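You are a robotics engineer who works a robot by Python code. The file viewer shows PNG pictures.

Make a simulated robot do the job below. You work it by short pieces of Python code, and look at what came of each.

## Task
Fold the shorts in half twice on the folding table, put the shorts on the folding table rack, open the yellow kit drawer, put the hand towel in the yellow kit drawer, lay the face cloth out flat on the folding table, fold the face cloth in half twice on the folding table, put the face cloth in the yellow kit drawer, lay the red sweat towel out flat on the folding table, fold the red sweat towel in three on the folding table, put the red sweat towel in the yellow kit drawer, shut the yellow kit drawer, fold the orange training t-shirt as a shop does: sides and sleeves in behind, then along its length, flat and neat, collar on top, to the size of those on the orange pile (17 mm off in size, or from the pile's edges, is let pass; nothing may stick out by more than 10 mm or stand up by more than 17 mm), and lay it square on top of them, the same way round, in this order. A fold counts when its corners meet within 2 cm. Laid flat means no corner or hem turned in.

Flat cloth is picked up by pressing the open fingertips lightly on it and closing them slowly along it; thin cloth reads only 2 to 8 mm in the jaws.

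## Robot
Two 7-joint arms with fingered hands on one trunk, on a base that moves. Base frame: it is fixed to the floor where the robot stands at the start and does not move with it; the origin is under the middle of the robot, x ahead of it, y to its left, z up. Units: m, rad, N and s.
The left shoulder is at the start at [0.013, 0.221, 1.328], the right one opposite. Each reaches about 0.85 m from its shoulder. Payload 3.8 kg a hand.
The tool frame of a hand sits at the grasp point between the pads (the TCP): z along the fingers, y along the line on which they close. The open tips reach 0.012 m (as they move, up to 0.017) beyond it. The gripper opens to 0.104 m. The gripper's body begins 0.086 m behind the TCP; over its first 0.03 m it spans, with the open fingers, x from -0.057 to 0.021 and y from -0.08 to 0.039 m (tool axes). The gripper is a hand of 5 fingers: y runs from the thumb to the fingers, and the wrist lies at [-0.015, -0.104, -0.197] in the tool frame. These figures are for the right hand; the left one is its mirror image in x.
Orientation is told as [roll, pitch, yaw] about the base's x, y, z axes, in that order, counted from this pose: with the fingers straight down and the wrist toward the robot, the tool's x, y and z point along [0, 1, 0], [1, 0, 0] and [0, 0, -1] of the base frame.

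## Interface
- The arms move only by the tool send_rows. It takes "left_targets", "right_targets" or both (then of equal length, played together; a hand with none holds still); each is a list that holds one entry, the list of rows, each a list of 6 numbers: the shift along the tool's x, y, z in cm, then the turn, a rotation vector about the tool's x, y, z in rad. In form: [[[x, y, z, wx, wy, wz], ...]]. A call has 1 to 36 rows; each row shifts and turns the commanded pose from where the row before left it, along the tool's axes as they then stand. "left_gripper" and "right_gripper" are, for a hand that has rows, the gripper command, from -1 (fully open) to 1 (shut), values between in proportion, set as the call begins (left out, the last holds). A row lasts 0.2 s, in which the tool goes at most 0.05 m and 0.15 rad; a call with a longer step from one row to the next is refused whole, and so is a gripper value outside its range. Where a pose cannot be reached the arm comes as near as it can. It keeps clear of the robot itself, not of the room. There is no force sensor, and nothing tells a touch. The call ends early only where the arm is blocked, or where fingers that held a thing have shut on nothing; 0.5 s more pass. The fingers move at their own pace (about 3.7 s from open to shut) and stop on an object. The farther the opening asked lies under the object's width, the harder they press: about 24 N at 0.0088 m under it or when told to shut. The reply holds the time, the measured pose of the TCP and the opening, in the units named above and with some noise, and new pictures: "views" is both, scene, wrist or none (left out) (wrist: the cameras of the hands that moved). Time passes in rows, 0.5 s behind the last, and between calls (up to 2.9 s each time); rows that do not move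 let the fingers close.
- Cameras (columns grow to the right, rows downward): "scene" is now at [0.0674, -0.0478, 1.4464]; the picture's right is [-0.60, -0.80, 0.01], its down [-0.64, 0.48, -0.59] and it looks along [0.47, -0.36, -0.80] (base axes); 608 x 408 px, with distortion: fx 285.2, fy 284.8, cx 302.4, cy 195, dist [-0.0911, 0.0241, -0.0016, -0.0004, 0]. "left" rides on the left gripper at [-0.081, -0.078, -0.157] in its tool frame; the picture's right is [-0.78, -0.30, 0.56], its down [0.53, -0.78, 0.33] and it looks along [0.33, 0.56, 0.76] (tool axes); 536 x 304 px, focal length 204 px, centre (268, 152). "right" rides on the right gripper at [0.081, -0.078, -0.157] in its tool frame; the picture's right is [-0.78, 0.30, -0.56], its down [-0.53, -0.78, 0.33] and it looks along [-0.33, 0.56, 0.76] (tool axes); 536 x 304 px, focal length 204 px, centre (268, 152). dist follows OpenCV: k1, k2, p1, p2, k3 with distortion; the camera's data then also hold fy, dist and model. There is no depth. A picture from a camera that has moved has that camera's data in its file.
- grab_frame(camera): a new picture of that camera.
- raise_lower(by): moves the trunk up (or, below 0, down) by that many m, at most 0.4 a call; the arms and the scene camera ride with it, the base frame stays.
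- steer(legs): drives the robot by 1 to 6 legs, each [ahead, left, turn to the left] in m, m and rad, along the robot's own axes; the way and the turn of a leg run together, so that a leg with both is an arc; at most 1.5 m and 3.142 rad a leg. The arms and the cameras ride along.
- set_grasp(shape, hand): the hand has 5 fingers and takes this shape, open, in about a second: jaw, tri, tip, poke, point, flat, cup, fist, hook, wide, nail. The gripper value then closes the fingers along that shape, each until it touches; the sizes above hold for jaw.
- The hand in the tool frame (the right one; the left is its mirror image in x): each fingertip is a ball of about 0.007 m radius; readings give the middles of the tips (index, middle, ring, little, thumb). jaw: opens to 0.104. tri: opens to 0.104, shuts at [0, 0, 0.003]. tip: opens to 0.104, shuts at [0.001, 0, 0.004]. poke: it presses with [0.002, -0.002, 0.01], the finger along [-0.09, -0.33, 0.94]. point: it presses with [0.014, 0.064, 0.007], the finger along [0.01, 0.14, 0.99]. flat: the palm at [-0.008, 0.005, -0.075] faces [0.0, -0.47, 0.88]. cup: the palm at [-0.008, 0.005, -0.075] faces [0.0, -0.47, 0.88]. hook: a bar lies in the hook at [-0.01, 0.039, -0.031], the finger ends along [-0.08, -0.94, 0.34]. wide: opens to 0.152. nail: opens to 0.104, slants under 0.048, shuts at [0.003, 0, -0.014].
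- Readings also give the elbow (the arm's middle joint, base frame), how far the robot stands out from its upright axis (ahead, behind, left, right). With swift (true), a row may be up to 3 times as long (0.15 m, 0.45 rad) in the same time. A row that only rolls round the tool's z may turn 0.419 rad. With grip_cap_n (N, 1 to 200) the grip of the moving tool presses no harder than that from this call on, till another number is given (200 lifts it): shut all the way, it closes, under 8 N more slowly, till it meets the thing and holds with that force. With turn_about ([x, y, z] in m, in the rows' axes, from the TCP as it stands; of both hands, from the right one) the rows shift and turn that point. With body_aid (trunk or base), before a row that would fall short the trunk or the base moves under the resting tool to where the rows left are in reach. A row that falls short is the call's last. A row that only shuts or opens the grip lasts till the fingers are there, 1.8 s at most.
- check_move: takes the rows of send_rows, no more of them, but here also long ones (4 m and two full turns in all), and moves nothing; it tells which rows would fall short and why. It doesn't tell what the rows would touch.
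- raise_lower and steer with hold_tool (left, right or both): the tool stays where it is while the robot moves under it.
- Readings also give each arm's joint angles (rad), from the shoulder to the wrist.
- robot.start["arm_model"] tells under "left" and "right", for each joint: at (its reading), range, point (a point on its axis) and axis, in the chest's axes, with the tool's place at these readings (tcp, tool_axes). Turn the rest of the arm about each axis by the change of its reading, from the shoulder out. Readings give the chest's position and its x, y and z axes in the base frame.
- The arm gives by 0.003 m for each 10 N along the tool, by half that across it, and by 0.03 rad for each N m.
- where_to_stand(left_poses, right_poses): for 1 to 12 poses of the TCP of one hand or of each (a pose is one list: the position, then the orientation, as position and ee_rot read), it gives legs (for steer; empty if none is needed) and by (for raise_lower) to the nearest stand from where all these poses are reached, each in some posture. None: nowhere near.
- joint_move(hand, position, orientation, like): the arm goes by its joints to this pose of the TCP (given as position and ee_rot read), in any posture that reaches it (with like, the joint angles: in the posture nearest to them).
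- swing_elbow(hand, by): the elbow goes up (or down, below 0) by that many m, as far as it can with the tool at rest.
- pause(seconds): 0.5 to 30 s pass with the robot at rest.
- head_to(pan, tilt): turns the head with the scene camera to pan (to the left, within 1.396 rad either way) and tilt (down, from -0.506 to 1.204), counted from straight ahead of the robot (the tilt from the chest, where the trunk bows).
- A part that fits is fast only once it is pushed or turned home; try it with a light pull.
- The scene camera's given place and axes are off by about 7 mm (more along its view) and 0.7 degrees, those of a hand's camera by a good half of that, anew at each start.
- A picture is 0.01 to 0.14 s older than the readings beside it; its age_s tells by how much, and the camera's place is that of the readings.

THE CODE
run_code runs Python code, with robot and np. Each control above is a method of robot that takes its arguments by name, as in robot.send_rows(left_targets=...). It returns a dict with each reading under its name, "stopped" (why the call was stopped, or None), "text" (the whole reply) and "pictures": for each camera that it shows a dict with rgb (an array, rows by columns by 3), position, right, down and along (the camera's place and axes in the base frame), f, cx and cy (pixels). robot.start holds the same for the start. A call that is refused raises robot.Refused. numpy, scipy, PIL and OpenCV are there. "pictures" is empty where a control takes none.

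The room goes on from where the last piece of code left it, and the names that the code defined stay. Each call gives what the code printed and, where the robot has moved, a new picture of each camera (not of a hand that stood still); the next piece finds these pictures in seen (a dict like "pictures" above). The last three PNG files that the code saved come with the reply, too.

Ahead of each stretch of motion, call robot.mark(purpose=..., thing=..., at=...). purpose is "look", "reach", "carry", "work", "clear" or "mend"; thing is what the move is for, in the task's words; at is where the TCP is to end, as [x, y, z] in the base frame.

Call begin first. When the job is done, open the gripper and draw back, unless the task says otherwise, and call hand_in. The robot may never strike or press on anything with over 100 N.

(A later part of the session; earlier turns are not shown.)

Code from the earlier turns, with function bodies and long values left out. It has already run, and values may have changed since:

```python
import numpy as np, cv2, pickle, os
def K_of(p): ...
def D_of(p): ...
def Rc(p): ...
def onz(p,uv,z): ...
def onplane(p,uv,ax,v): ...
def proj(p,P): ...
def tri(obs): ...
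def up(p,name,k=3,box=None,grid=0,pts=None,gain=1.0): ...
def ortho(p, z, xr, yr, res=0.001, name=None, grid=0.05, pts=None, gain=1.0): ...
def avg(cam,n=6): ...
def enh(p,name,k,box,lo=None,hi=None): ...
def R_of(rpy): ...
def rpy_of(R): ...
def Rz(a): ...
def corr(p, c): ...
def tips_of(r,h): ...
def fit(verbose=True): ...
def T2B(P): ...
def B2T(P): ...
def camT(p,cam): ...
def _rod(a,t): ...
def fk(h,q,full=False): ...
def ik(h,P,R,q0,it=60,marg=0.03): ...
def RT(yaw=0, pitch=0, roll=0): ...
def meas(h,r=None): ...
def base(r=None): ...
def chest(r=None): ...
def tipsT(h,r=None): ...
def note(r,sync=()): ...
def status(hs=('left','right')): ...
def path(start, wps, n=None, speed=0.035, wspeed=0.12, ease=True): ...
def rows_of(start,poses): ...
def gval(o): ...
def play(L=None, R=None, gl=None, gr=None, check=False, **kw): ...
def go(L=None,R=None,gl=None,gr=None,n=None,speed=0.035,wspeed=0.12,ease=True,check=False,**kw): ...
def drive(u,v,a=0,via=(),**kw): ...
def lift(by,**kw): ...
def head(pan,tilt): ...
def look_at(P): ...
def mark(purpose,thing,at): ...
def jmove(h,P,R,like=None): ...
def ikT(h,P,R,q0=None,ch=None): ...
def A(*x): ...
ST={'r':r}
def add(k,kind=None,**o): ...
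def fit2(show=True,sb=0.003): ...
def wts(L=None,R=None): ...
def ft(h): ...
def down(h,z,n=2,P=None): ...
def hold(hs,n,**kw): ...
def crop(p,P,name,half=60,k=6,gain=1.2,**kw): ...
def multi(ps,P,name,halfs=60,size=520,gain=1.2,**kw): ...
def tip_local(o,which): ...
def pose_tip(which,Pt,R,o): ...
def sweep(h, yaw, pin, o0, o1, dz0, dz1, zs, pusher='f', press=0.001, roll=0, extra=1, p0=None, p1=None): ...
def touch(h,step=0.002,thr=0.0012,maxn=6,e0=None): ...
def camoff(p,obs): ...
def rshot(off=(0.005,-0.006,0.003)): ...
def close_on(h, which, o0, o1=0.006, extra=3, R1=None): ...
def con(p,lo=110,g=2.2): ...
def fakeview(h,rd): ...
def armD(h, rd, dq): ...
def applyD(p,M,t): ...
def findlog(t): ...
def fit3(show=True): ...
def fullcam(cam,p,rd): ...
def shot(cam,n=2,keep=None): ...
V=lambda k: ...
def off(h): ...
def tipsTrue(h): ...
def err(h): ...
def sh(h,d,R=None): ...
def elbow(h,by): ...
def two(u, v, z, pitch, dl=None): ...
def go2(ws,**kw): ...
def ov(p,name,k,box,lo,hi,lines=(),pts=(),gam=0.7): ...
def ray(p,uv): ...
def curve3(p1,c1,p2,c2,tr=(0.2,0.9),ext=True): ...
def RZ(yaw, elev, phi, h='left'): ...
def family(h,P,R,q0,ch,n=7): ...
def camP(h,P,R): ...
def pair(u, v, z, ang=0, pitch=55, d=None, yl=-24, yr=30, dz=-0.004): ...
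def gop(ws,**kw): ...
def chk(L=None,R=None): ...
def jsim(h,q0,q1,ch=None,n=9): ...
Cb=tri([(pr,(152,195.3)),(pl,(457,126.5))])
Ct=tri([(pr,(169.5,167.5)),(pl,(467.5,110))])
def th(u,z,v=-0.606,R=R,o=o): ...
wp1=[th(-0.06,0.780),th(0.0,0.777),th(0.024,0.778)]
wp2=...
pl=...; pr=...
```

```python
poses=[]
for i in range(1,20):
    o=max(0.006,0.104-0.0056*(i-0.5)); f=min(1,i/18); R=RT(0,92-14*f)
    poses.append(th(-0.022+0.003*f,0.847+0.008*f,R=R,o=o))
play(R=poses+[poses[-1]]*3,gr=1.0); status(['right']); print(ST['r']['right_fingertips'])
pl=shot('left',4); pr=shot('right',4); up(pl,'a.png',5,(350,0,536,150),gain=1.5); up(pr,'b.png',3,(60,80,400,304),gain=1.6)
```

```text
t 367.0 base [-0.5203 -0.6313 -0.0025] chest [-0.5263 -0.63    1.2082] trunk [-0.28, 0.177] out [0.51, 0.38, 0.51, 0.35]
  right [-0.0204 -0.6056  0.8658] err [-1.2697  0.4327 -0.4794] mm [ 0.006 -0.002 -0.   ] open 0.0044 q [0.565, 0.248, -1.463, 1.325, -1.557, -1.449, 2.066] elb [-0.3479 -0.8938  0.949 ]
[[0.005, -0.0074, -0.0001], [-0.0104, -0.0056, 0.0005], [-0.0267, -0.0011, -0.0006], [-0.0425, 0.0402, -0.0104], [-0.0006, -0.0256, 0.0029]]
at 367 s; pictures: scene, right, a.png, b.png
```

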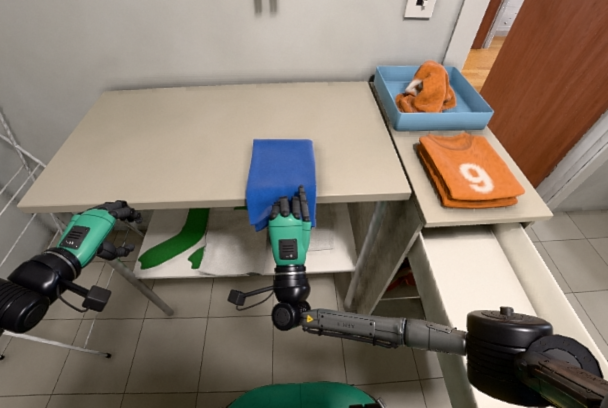

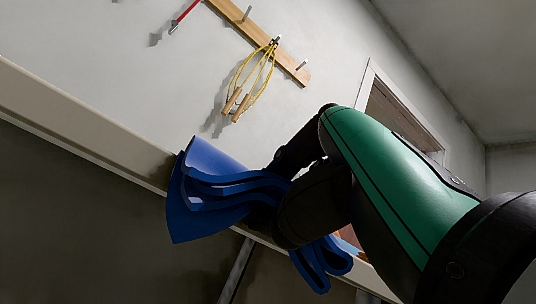

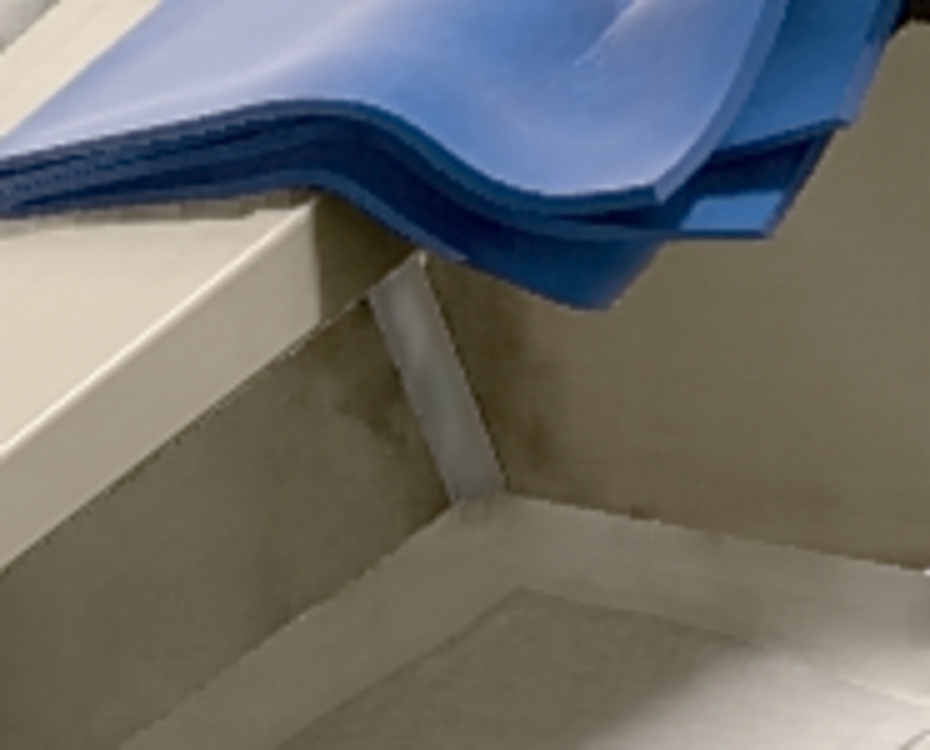

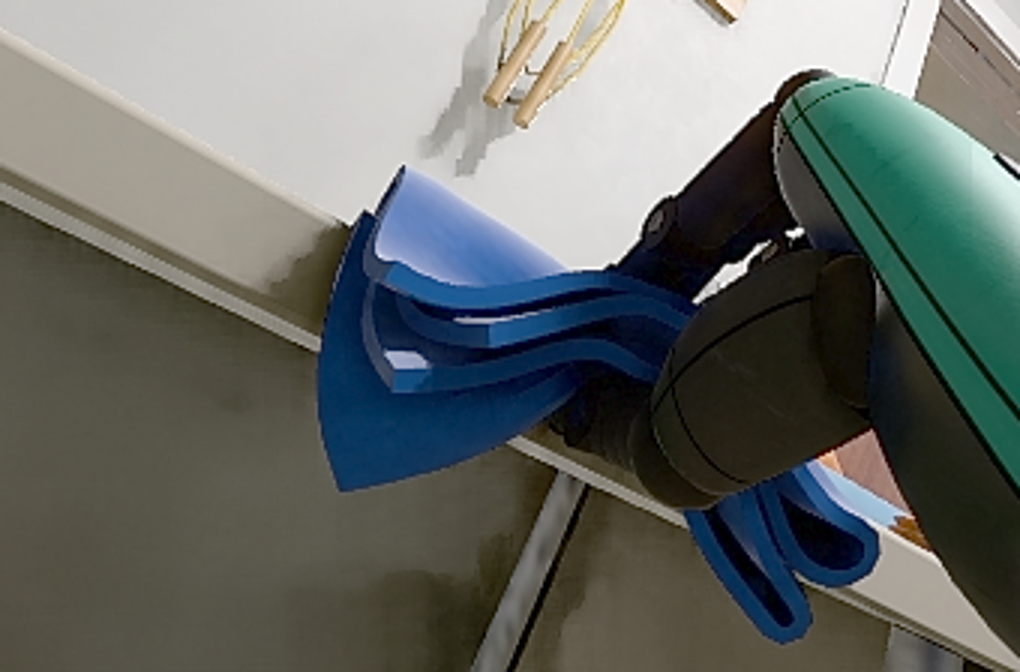

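```python
mark('carry','hand towel',A(-0.335,-1.052,0.735))
go(R=[(A(-0.022,-0.606,0.91),RT(0,62))],n=5)
lift(0.15); status(); print(ST['r']['right_fingertips'])
pl=shot('left',4); pr=shot('right',4); up(pl,'a.png',2,gain=1.5); up(pr,'b.png',3,(60,80,400,304),gain=1.6)
```

```text
t 370.9 base [-0.5203 -0.6313 -0.0025] chest [-0.5493 -0.6299  1.3606] trunk [-0.43, 0.027] out [0.51, 0.38, 0.51, 0.35]
  left [-0.0885 -0.3094  1.0198] err [0. 0. 0.] mm [0. 0. 0.] open 0.0398 q [-0.56, 0.782, 0.182, 2.121, 0.501, -0.361, 0.271] elb [-0.5945 -0.1996  1.1729]
  right [-0.0227 -0.6056  1.0581] err [0. 0. 0.] mm [0. 0. 0.] open 0.0038 q [0.195, 0.213, -0.979, 1.663, -1.464, -0.983, 1.649] elb [-0.4363 -0.8887  1.0791]
[[0.005, -0.0074, -0.0001], [-0.0087, -0.0057, 0.0015], [-0.0267, -0.0011, -0.0006], [-0.043, 0.0362, -0.0115], [-0.0006, -0.0256, 0.0029]]
at 371 s; pictures: scene, right, left, a.png, b.png
```

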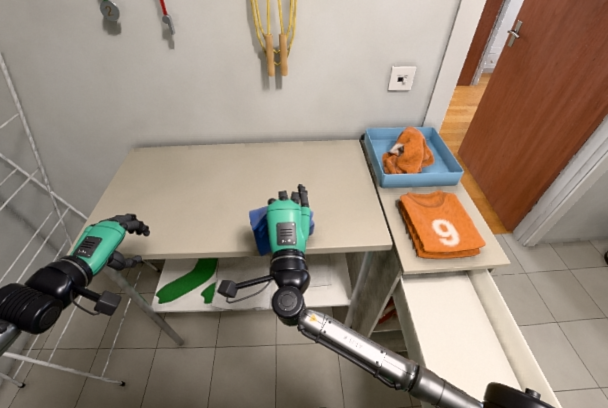

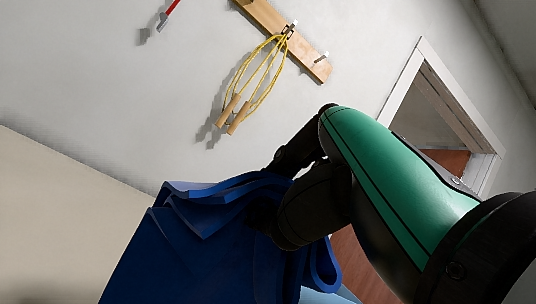

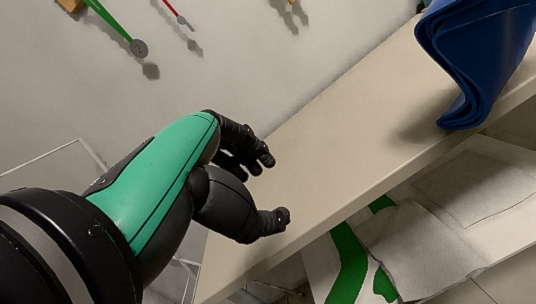

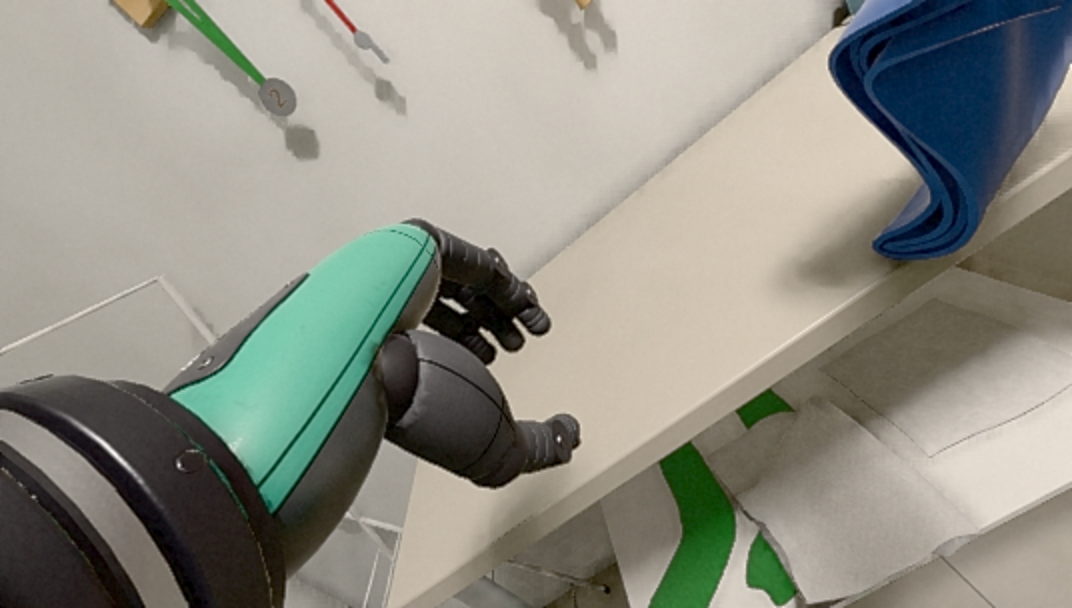

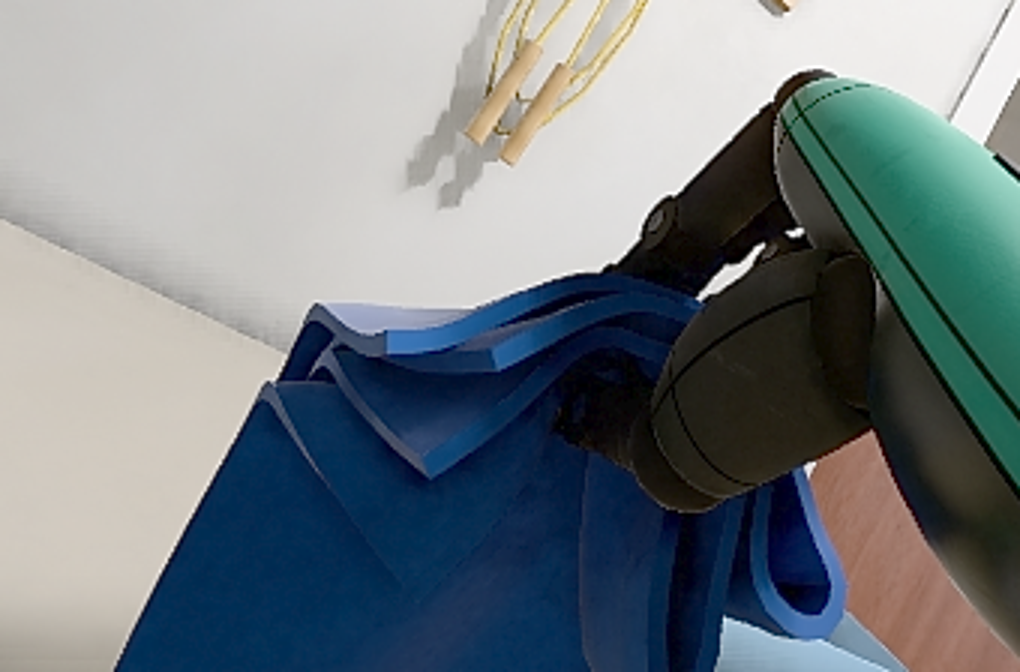

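```python
wp=[(A(-0.10,-0.70,1.075),RT(0,52)),(A(-0.16,-0.86,1.065),RT(0,42)),(A(-0.22,-1.02,1.055),RT(0,35)),(A(-0.32,-1.052,1.02),RT(0,30)),(A(-0.37,-1.052,0.975),RT(0,26))]
if chk(R=wp+[(A(-0.30,-1.052,0.86),RT(0,18)),(A(-0.19,-1.052,0.735),RT(0,8))]):
    go(R=wp,n=24); status(['right']); look_at(A(-0.27,-1.05,0.75))
    ps=shot('scene',4); pr=shot('right',4); up(ps,'a.png',2); up(pr,'b.png',2,gain=1.4)
```

```text
every row is in reach
t 376.7 base [-0.5203 -0.6313 -0.0025] chest [-0.5496 -0.6301  1.3603] trunk [-0.43, 0.027] out [0.48, 0.38, 0.51, 0.57]
  right [-0.3704 -1.0524  0.9767] err [-0.4128 -0.3621  1.7   ] mm [-0.002  0.002  0.002] open 0.0036 q [-0.681, 1.939, -1.154, 2.204, -1.375, -1.44, 2.847] elb [-0.4477 -1.133   1.4151]
at 380 s; pictures: scene, right, a.png, b.png
```

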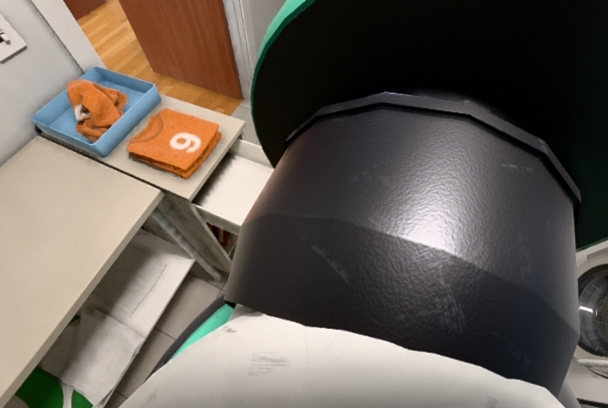

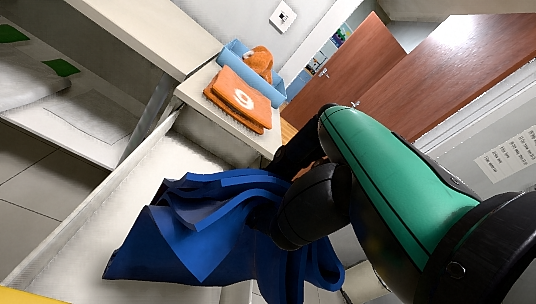

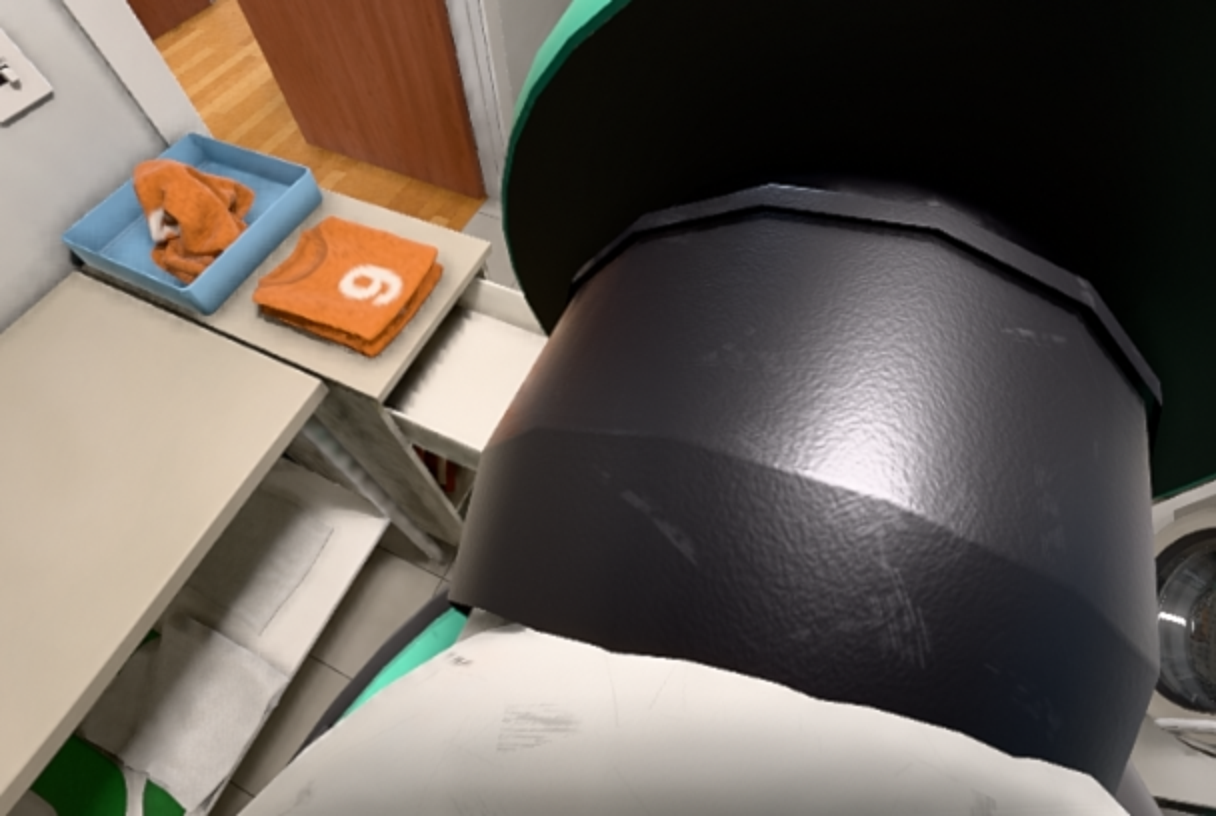

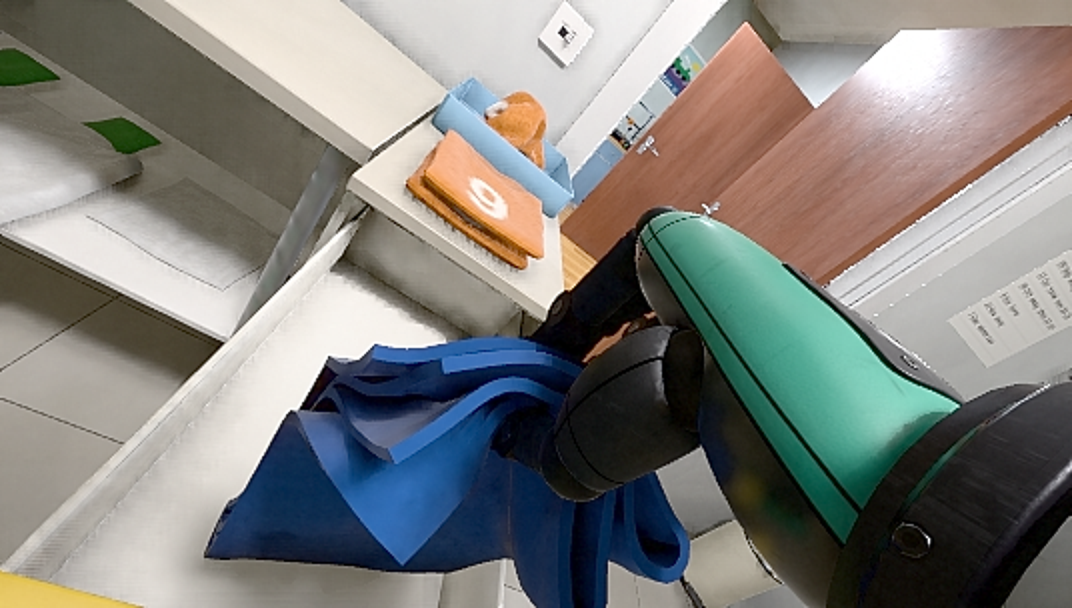

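```python
for z in (0.75,0.735,0.72):
    print(z,[np.round(onz(pr,uv,z),3) for uv in [(103,279),(160,283),(222,287)]])
print(tipsT('right')[[0,4]])
up(pr,'a.png',2,pts=[A(u,v,0.70) for u in (-0.434,-0.35,-0.25,-0.15,0) for v in(-0.933,-1.171)],gain=1.4)
```

```text
0.75 [array([-0.387, -0.991,  0.75 ]), array([-0.372, -1.055,  0.75 ]), array([-0.351, -1.149,  0.75 ])]
0.735 [array([-0.382, -0.991,  0.735]), array([-0.367, -1.059,  0.735]), array([-0.344, -1.157,  0.735])]
0.72 [array([-0.376, -0.992,  0.72 ]), array([-0.361, -1.062,  0.72 ]), array([-0.337, -1.165,  0.72 ])]
[[-0.3777 -1.0475  0.9725]
 [-0.3922 -1.0529  0.9625]]
at 380 s; pictures: a.png
```

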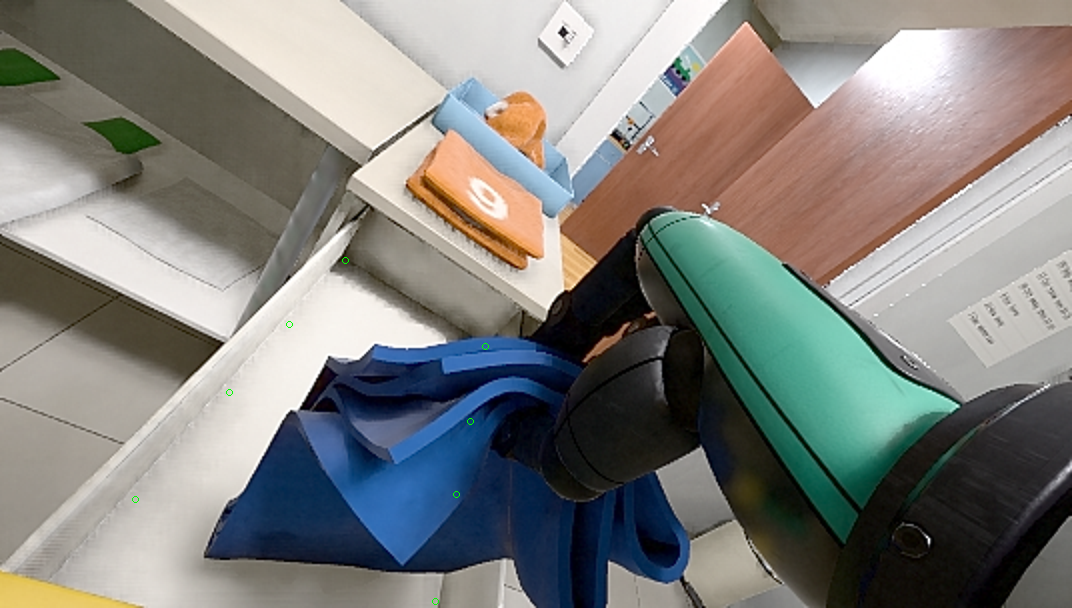

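```python
wp=[(A(-0.398,-1.033,0.958),RT(-7,24)),(A(-0.385,-1.033,0.932),RT(-7,23)),(A(-0.34,-1.036,0.895),RT(-6,21)),(A(-0.27,-1.04,0.825),RT(-4,17)),(A(-0.215,-1.043,0.765),RT(-2,13))]
if chk(R=wp+[(A(-0.185,-1.045,0.735),RT(0,10))]):
    go(R=wp,n=18); status(['right'])
    ps=shot('scene',4); pr=shot('right',4); up(ps,'a.png',2); up(pr,'b.png',2,gain=1.4)
```

```text
every row is in reach
t 383.9 base [-0.5203 -0.6313 -0.0025] chest [-0.5495 -0.6302  1.3603] trunk [-0.43, 0.027] out [0.48, 0.38, 0.51, 0.55]
  right [-0.2152 -1.0431  0.7665] err [-0.1846 -0.0656  1.5   ] mm [-0.004  0.002 -0.004] open 0.0036 q [-0.222, 1.143, -0.838, 1.51, -1.171, -0.438, 2.436] elb [-0.5208 -1.1073  1.219 ]
at 384 s; pictures: scene, right, a.png, b.png
```

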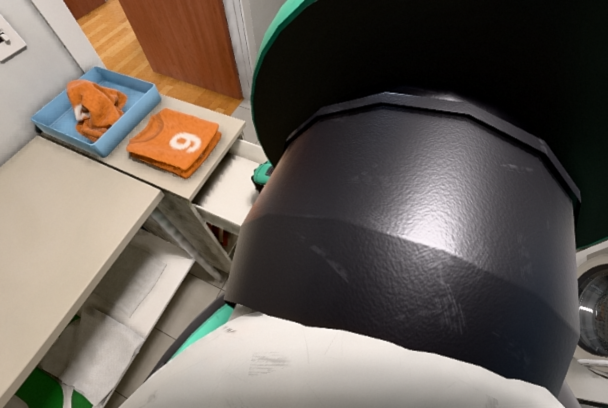

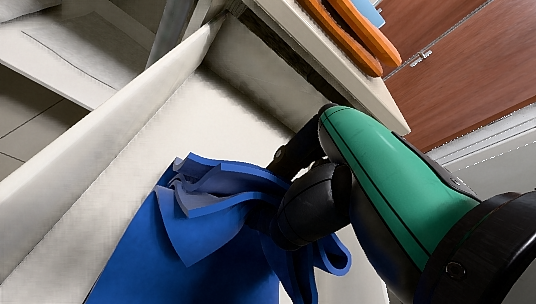

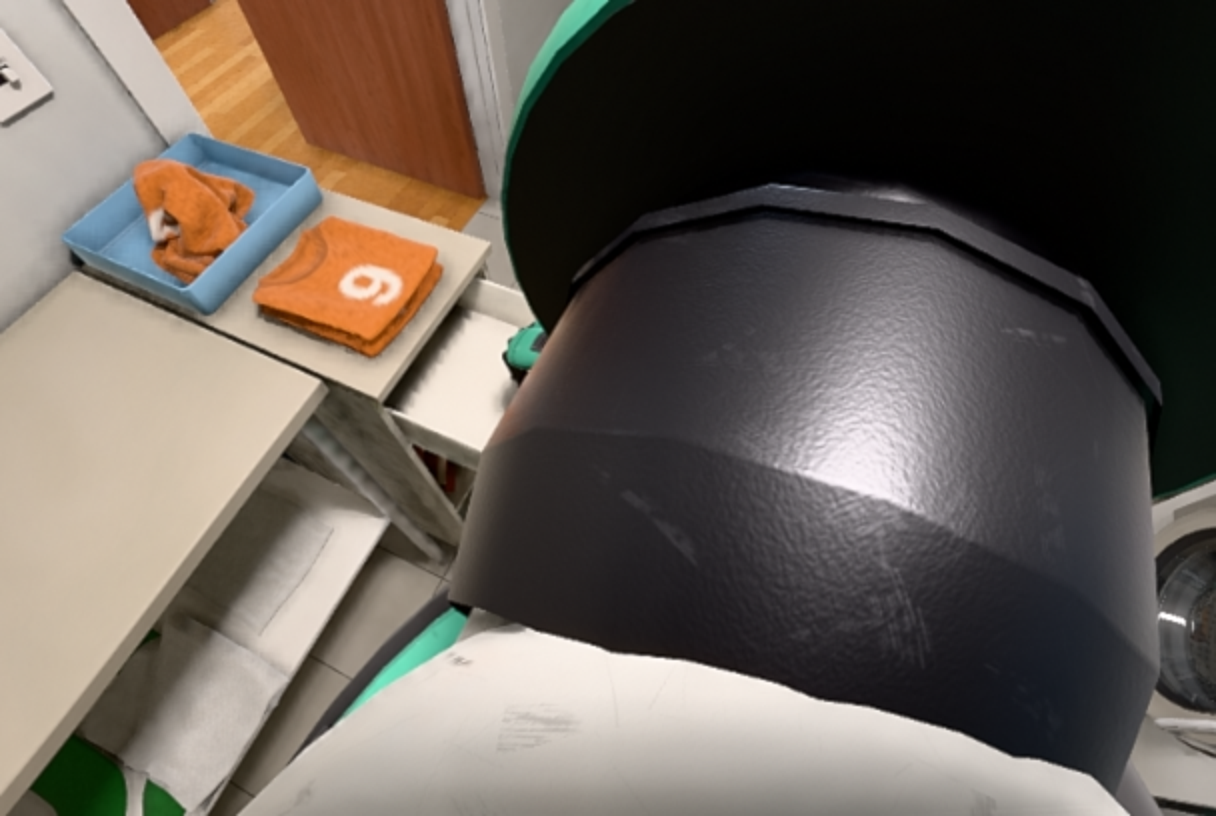

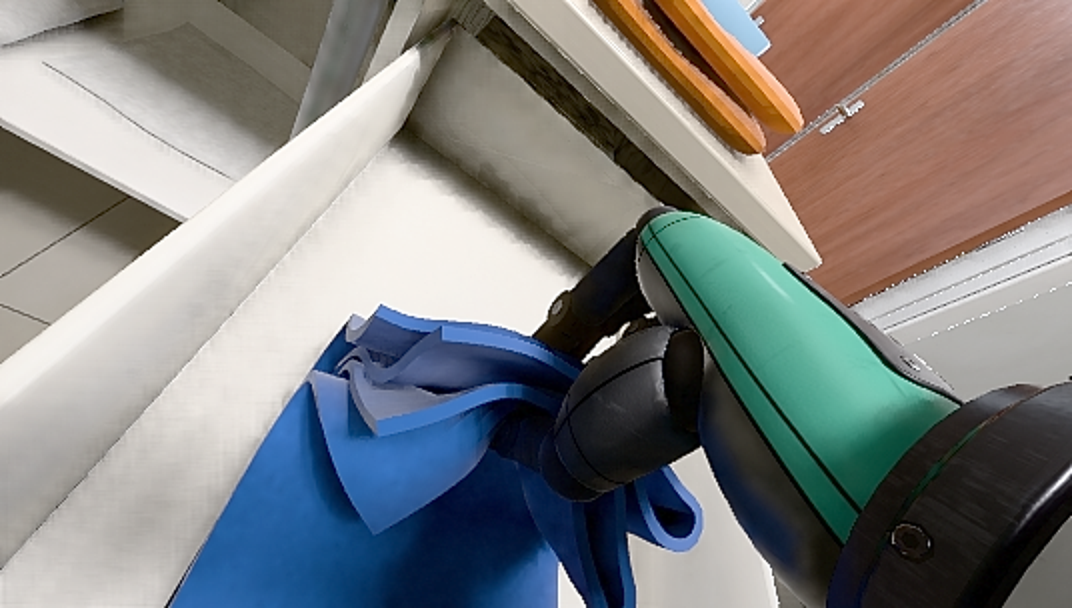

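```python
wp=[(A(-0.19,-1.044,0.742),RT(-1,0)),(A(-0.178,-1.045,0.728),RT(0,-14))]
up_=[(A(-0.168,-1.045,0.732),RT(0,-10)),(A(-0.160,-1.045,0.76),RT(0,0)),(A(-0.19,-1.045,0.83),RT(0,8))]
if chk(R=wp+up_):
    go(R=wp,n=6); print(err('right'))
    mark('clear','hand towel',up_[-1][0])
    hold(['right'],7,gr=gval(0.04))
    pr=shot('right',4); up(pr,'a.png',2,gain=1.4); print(tipsT('right'))
```

```text
every row is in reach
[-0.5 -0.4  2.1]
[[-0.1536 -1.0394  0.7191]
 [-0.1529 -1.056   0.7189]
 [-0.1513 -1.0737  0.7227]
 [-0.1469 -1.0879  0.734 ]
 [-0.2067 -1.0446  0.7331]]
at 388 s; pictures: scene, right, a.png
```

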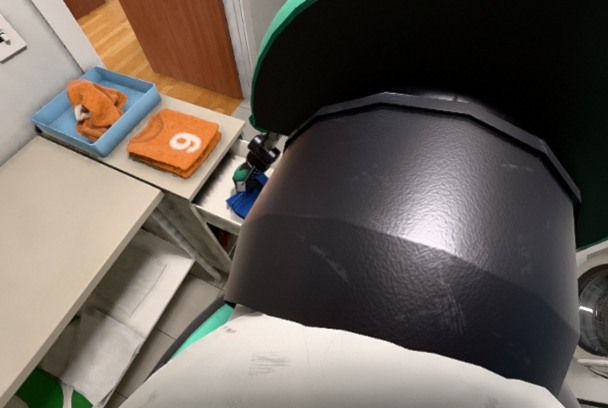

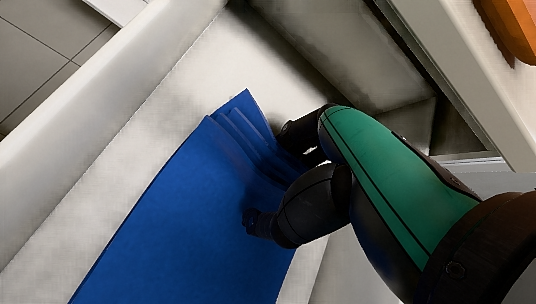

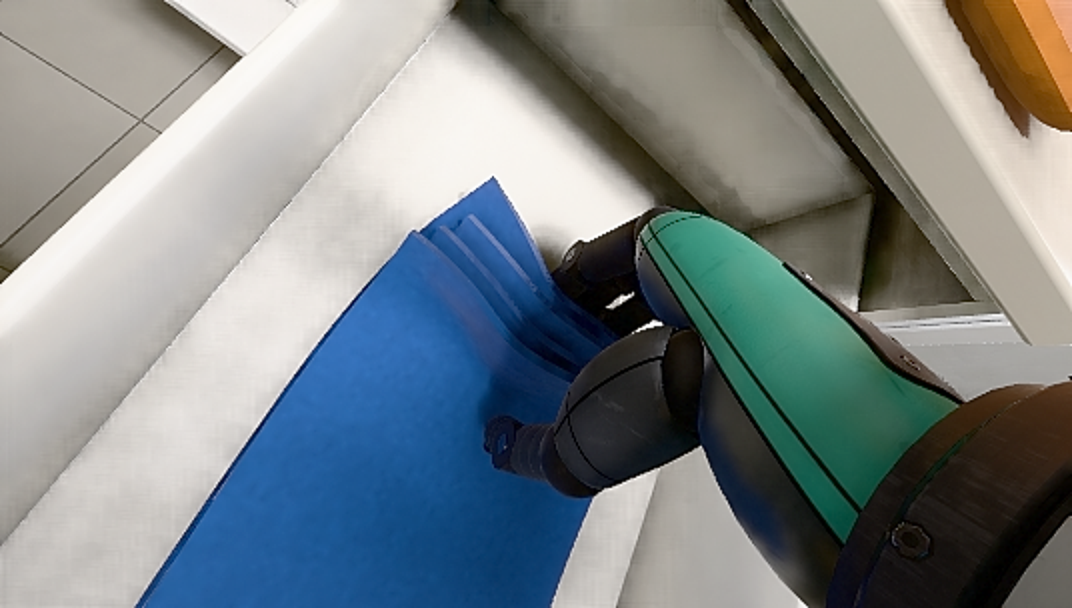

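```python
up_=[(A(-0.158,-1.045,0.731),RT(0,-3)),(A(-0.146,-1.045,0.745),RT(0,6)),(A(-0.16,-1.045,0.80),RT(0,10)),(A(-0.26,-1.06,0.92),RT(0,12))]
if chk(R=up_):
    go(R=up_,n=13); status(['right'])
    pr=shot('right',4); up(pr,'a.png',2,gain=1.4); ortho(pr,0.715,(-0.46,0.02),(-1.22,-0.9),0.0006,'b.png',0.05,gain=1.3)
```

```text
every row is in reach
t 391.3 base [-0.5203 -0.6313 -0.0025] chest [-0.5492 -0.6302  1.3603] trunk [-0.43, 0.027] out [0.48, 0.38, 0.51, 0.57]
  right [-0.2596 -1.0603  0.9211] err [ 0.3514 -0.2707  1.1   ] mm [-0.002  0.     0.002] open 0.0394 q [-0.691, 1.953, -0.702, 2.084, -1.033, -0.822, 2.796] elb [-0.433  -1.1288  1.416 ]
at 391 s; pictures: scene, right, a.png, b.png
```

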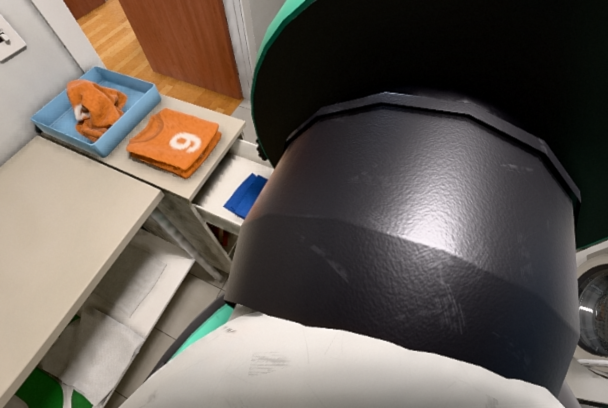

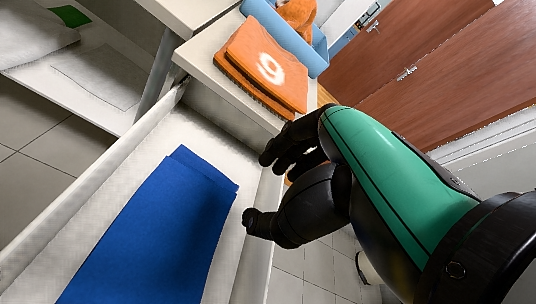

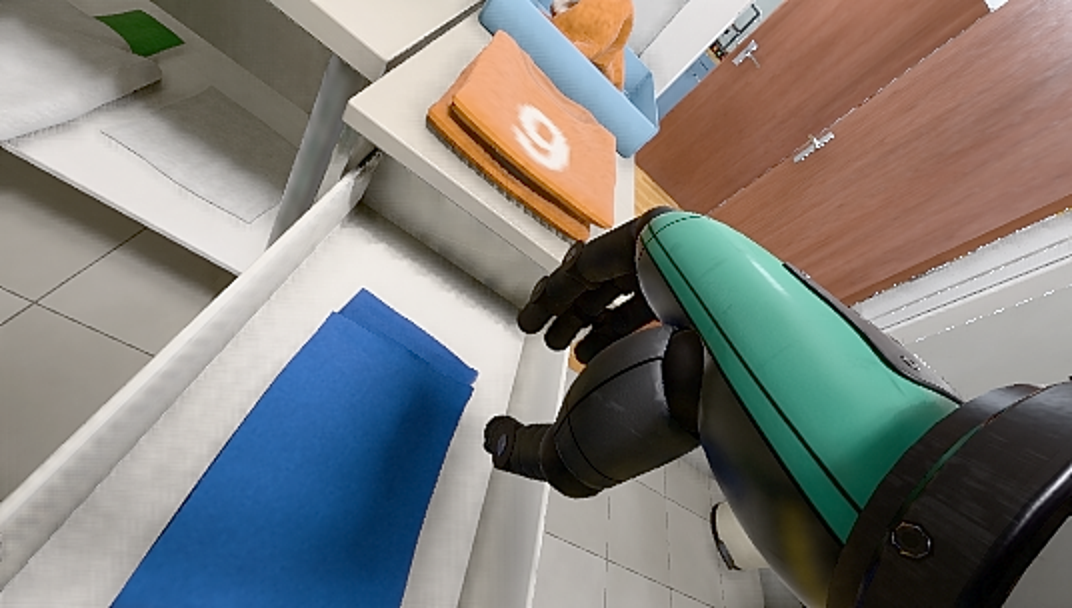

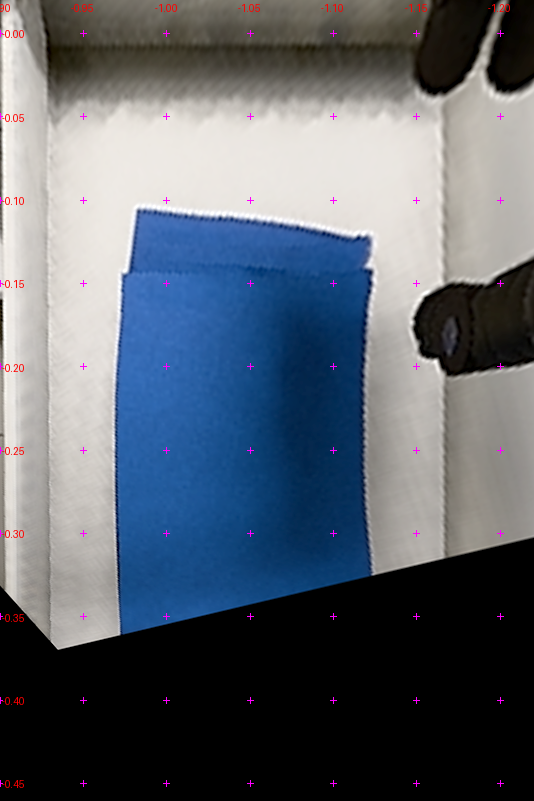

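```python
mark('reach','face cloth',A(0.15,-0.67,0.45))
drive(-0.80,-0.41,0); look_at(A(0.1,-0.62,0.5)); status()
Lp=(A(-0.30,-0.42,0.95),RT(-30,10)); Rp=(A(-0.30,-0.74,0.95),RT(-8,10))
q1,e=ikT('right',*Rp,[0.1,0.2,-0.2,1.7,0.1,-0.9,0.1]); print(q1,e); jsim('right',ST['r']['right_joint angles'],q1)
chk(L=[Lp],R=[Rp])
```

```text
t 395.8 base [-0.8012 -0.4115  0.0075] chest [-0.8321 -0.4145  1.3604] trunk [-0.43, 0.026] out [0.48, 0.38, 0.51, 0.57]
  left [-0.3741 -0.0902  1.021 ] err [-0.8191  0.5469  0.    ] mm [0. 0. 0.] open 0.0398 q [-0.562, 0.784, 0.183, 2.124, 0.501, -0.365, 0.272] elb [-0.8814  0.016   1.1739]
  right [-0.5395 -0.8421  0.9212] err [-0.8191  0.5469  0.4   ] mm [ 0.    -0.001 -0.   ] open 0.0394 q [-0.689, 1.953, -0.703, 2.086, -1.03, -0.822, 2.794] elb [-0.7114 -0.9123  1.416 ]
[-0.017   0.3367  0.066   1.7904  0.202  -0.9714  0.1922] 3.2622036566586986e-06
0.0 tcp [-0.54  -0.842  0.922] cam [-0.649 -0.762  1.059] wr [-0.682 -0.858  1.093] low 0.909
0.12 tcp [-0.487 -0.842  0.924] cam [-0.608 -0.742  1.037] wr [-0.652 -0.832  1.074] low 0.901
0.25 tcp [-0.443 -0.846  0.931] cam [-0.561 -0.726  1.025] wr [-0.616 -0.808  1.066] low 0.902
0.38 tcp [-0.408 -0.85   0.938] cam [-0.515 -0.714  1.023] wr [-0.579 -0.788  1.067] low 0.906
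0.5 tcp [-0.382 -0.85   0.942] cam [-0.475 -0.704  1.028] wr [-0.543 -0.772  1.075] low 0.911
0.62 tcp [-0.361 -0.84   0.943] cam [-0.442 -0.693  1.039] wr [-0.51  -0.76   1.088] low 0.916
0.75 tcp [-0.342 -0.819  0.942] cam [-0.418 -0.681  1.053] wr [-0.482 -0.751  1.103] low 0.921
0.88 tcp [-0.322 -0.785  0.943] cam [-0.401 -0.665  1.071] wr [-0.457 -0.744  1.116] low 0.928
1.0 tcp [-0.3  -0.74  0.95] cam [-0.392 -0.645  1.091] wr [-0.437 -0.736  1.126] low 0.94
every row is in reach
at 396 s; pictures: scene, right, left
```

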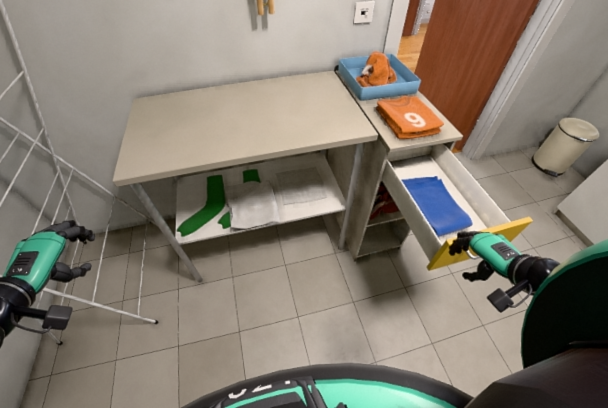

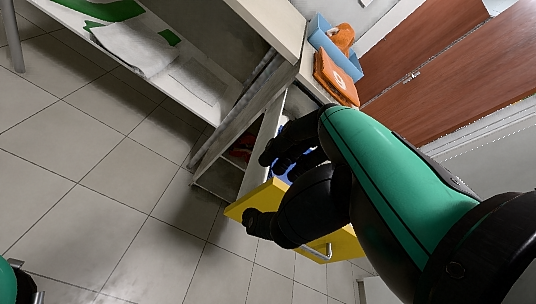

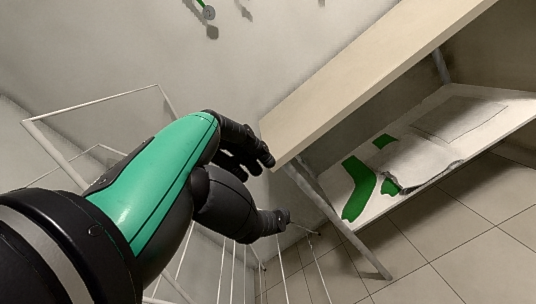

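```python
jmove('right',A(-0.28,-0.73,0.93),RT(-10,12),like=q1)
go(L=[(A(-0.28,-0.44,0.93),RT(-35,12))],n=11,gl=gval(0.04))
lift(-0.40); status()
look_at(A(0.15,-0.62,0.45)); ps=shot('scene',8,keep='fc0')
ortho(ps,0.403,(0.0,0.46),(-0.9,-0.45),0.0005,'a.png',0.05,gain=1.2)
```

```text
t 407.3 base [-0.8013 -0.4115  0.0075] chest [-0.7015 -0.4129  0.9283] trunk [-0.03, 0.426] out [0.58, 0.38, 0.34, 0.38]
  left [-0.2802 -0.4394  0.5312] err [0. 0. 0.] mm [0. 0. 0.] open 0.0398 q [0.494, 0.22, -0.634, 2.023, 0.126, -1.052, 0.093] elb [-0.6383 -0.1446  0.6221]
  right [-0.2794 -0.7303  0.5321] err [0. 0. 0.] mm [0. 0. 0.] open 0.0394 q [0.054, 0.295, 0.187, 2.227, 0.154, -0.993, 0.258] elb [-0.7481 -0.7253  0.6447]
at 409 s; pictures: scene, right, left, a.png
```

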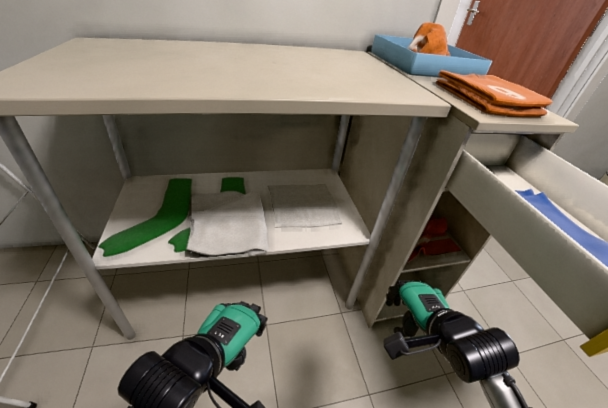

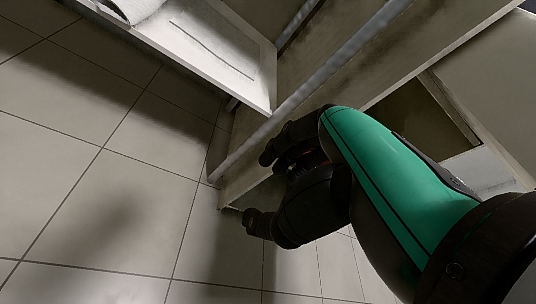

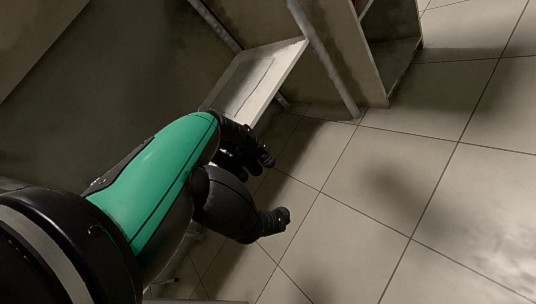

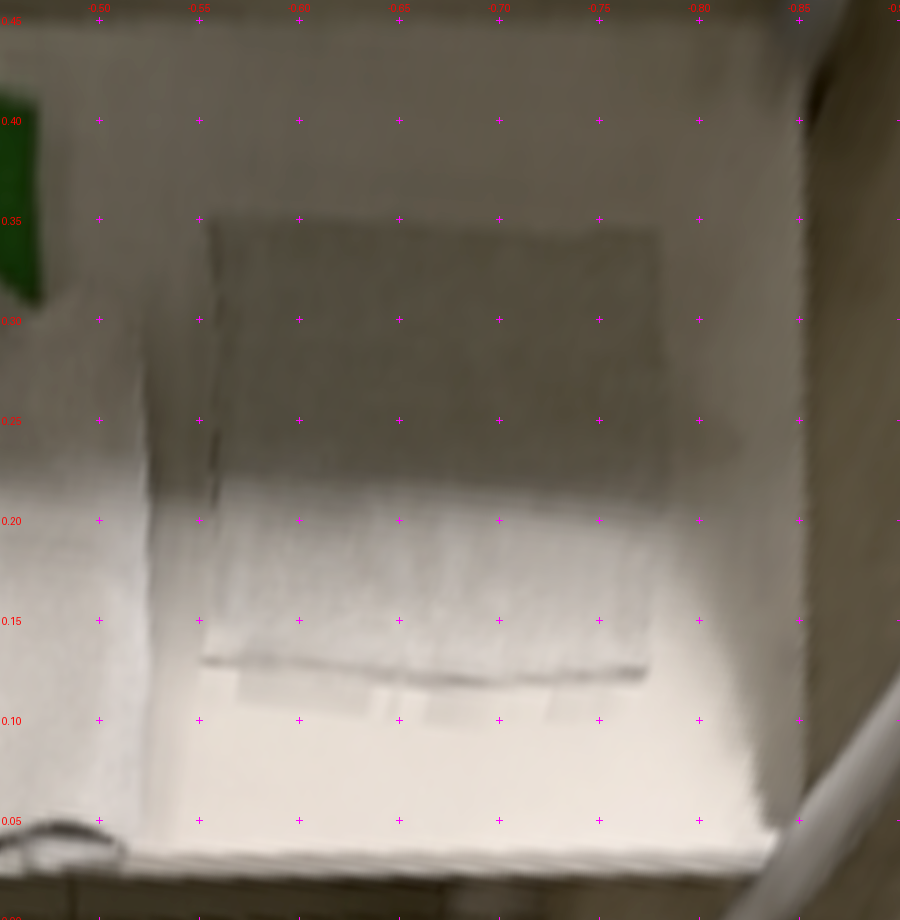

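```python
RLc=RT(-40,0); RRc=RT(-10,0); o=0.04
PL=A(0.139,-0.562,0)+0.028*RLc[:,1]; PR=A(0.133,-0.753,0)+0.028*RRc[:,1]; PL[2]=PR[2]=0.46
print(PL,PR)
sft=A(-0.32,0,0)
if chk(L=[(PL+sft,RLc),(PL+sft-A(0,0,0.045),RLc)],R=[(PR+sft,RRc),(PR+sft-A(0,0,0.045),RRc)]):
    go(L=[(PL+sft,RLc)],R=[(PR+sft,RRc)],n=8,gr=gval(0.04)); status()
```

```text
[ 0.1604 -0.58    0.46  ] [ 0.1606 -0.7579  0.46  ]
every row is in reach
t 410.8 base [-0.8013 -0.4115  0.0075] chest [-0.7008 -0.4131  0.9277] trunk [-0.03, 0.426] out [0.71, 0.38, 0.34, 0.41]
  left [-0.1594 -0.5803  0.4587] err [ 0.1907 -0.3299 -1.3   ] mm [0.    0.005 0.003] open 0.0398 q [1.292, -0.185, -1.1, 0.806, 0.51, -0.796, 0.234] elb [-0.4512 -0.2692  0.7271]
  right [-0.1605 -0.7572  0.4568] err [-1.062   0.6608 -3.2   ] mm [0.004 0.003 0.004] open 0.0394 q [0.613, 0.354, 0.03, 1.536, 0.255, -1.054, 0.162] elb [-0.5947 -0.7353  0.6431]
at 411 s; pictures: scene, right, left
```

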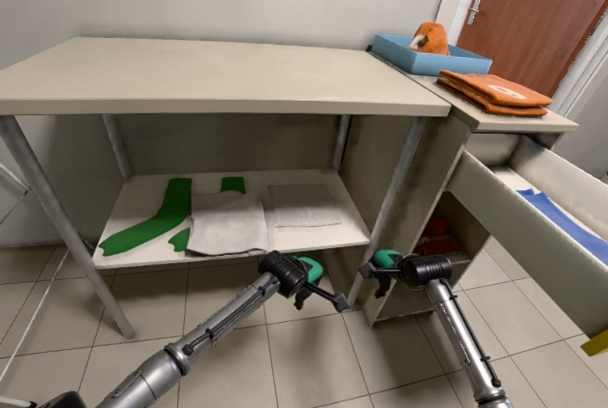

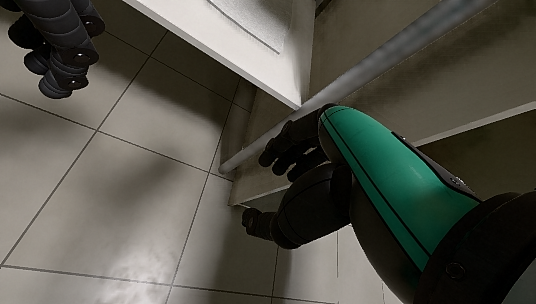

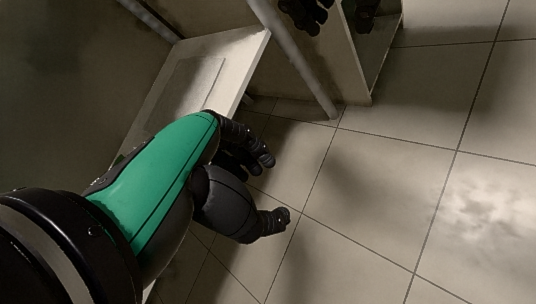

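```python
drive(-0.48,-0.397,0.4); status()
go(L=[(PL-A(0,0,0.025),RLc)],R=[(PR-A(0,0,0.025),RRc)],n=4); status()
pl=shot('left',8); pr=shot('right',8)
ortho(pl,0.402,(0.06,0.26),(-0.72,-0.50),0.0003,'a.png',0.02,gain=1.2,pts=tipsTrue('left')); ortho(pr,0.402,(0.06,0.26),(-0.84,-0.62),0.0003,'b.png',0.02,gain=1.2,pts=tipsTrue('right'))
```

```text
t 414.3 base [-0.4879 -0.4037  0.0155] chest [-0.3841 -0.397   0.9276] trunk [-0.03, 0.426] out [0.71, 0.38, 0.34, 0.41]
  left [ 0.1578 -0.5626  0.459 ] err [0. 0. 0.] mm [0. 0. 0.] open 0.0398 q [1.292, -0.183, -1.1, 0.808, 0.51, -0.792, 0.234] elb [-0.1349 -0.2516  0.7271]
  right [ 0.1578 -0.7397  0.4573] err [0. 0. 0.] mm [0. 0. 0.] open 0.0394 q [0.613, 0.354, 0.03, 1.538, 0.255, -1.052, 0.164] elb [-0.2761 -0.7193  0.6431]
t 415.6 base [-0.488  -0.4037  0.0155] chest [-0.3842 -0.3971  0.9278] trunk [-0.03, 0.426] out [0.71, 0.38, 0.34, 0.43]
  left [ 0.1604 -0.5789  0.435 ] err [-0.0244  1.1317  0.    ] mm [ 0.002 -0.001 -0.001] open 0.0398 q [1.374, -0.314, -1.243, 0.513, 0.663, -0.63, 0.209] elb [-0.1332 -0.2892  0.751 ]
  right [ 0.1604 -0.7583  0.4346] err [-0.1892 -0.3987 -0.4   ] mm [ 0.004  0.    -0.003] open 0.0394 q [0.627, 0.367, 0.038, 1.436, 0.281, -0.974, 0.129] elb [-0.2726 -0.722   0.6461]
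at 416 s; pictures: scene, right, left, a.png, b.png
```

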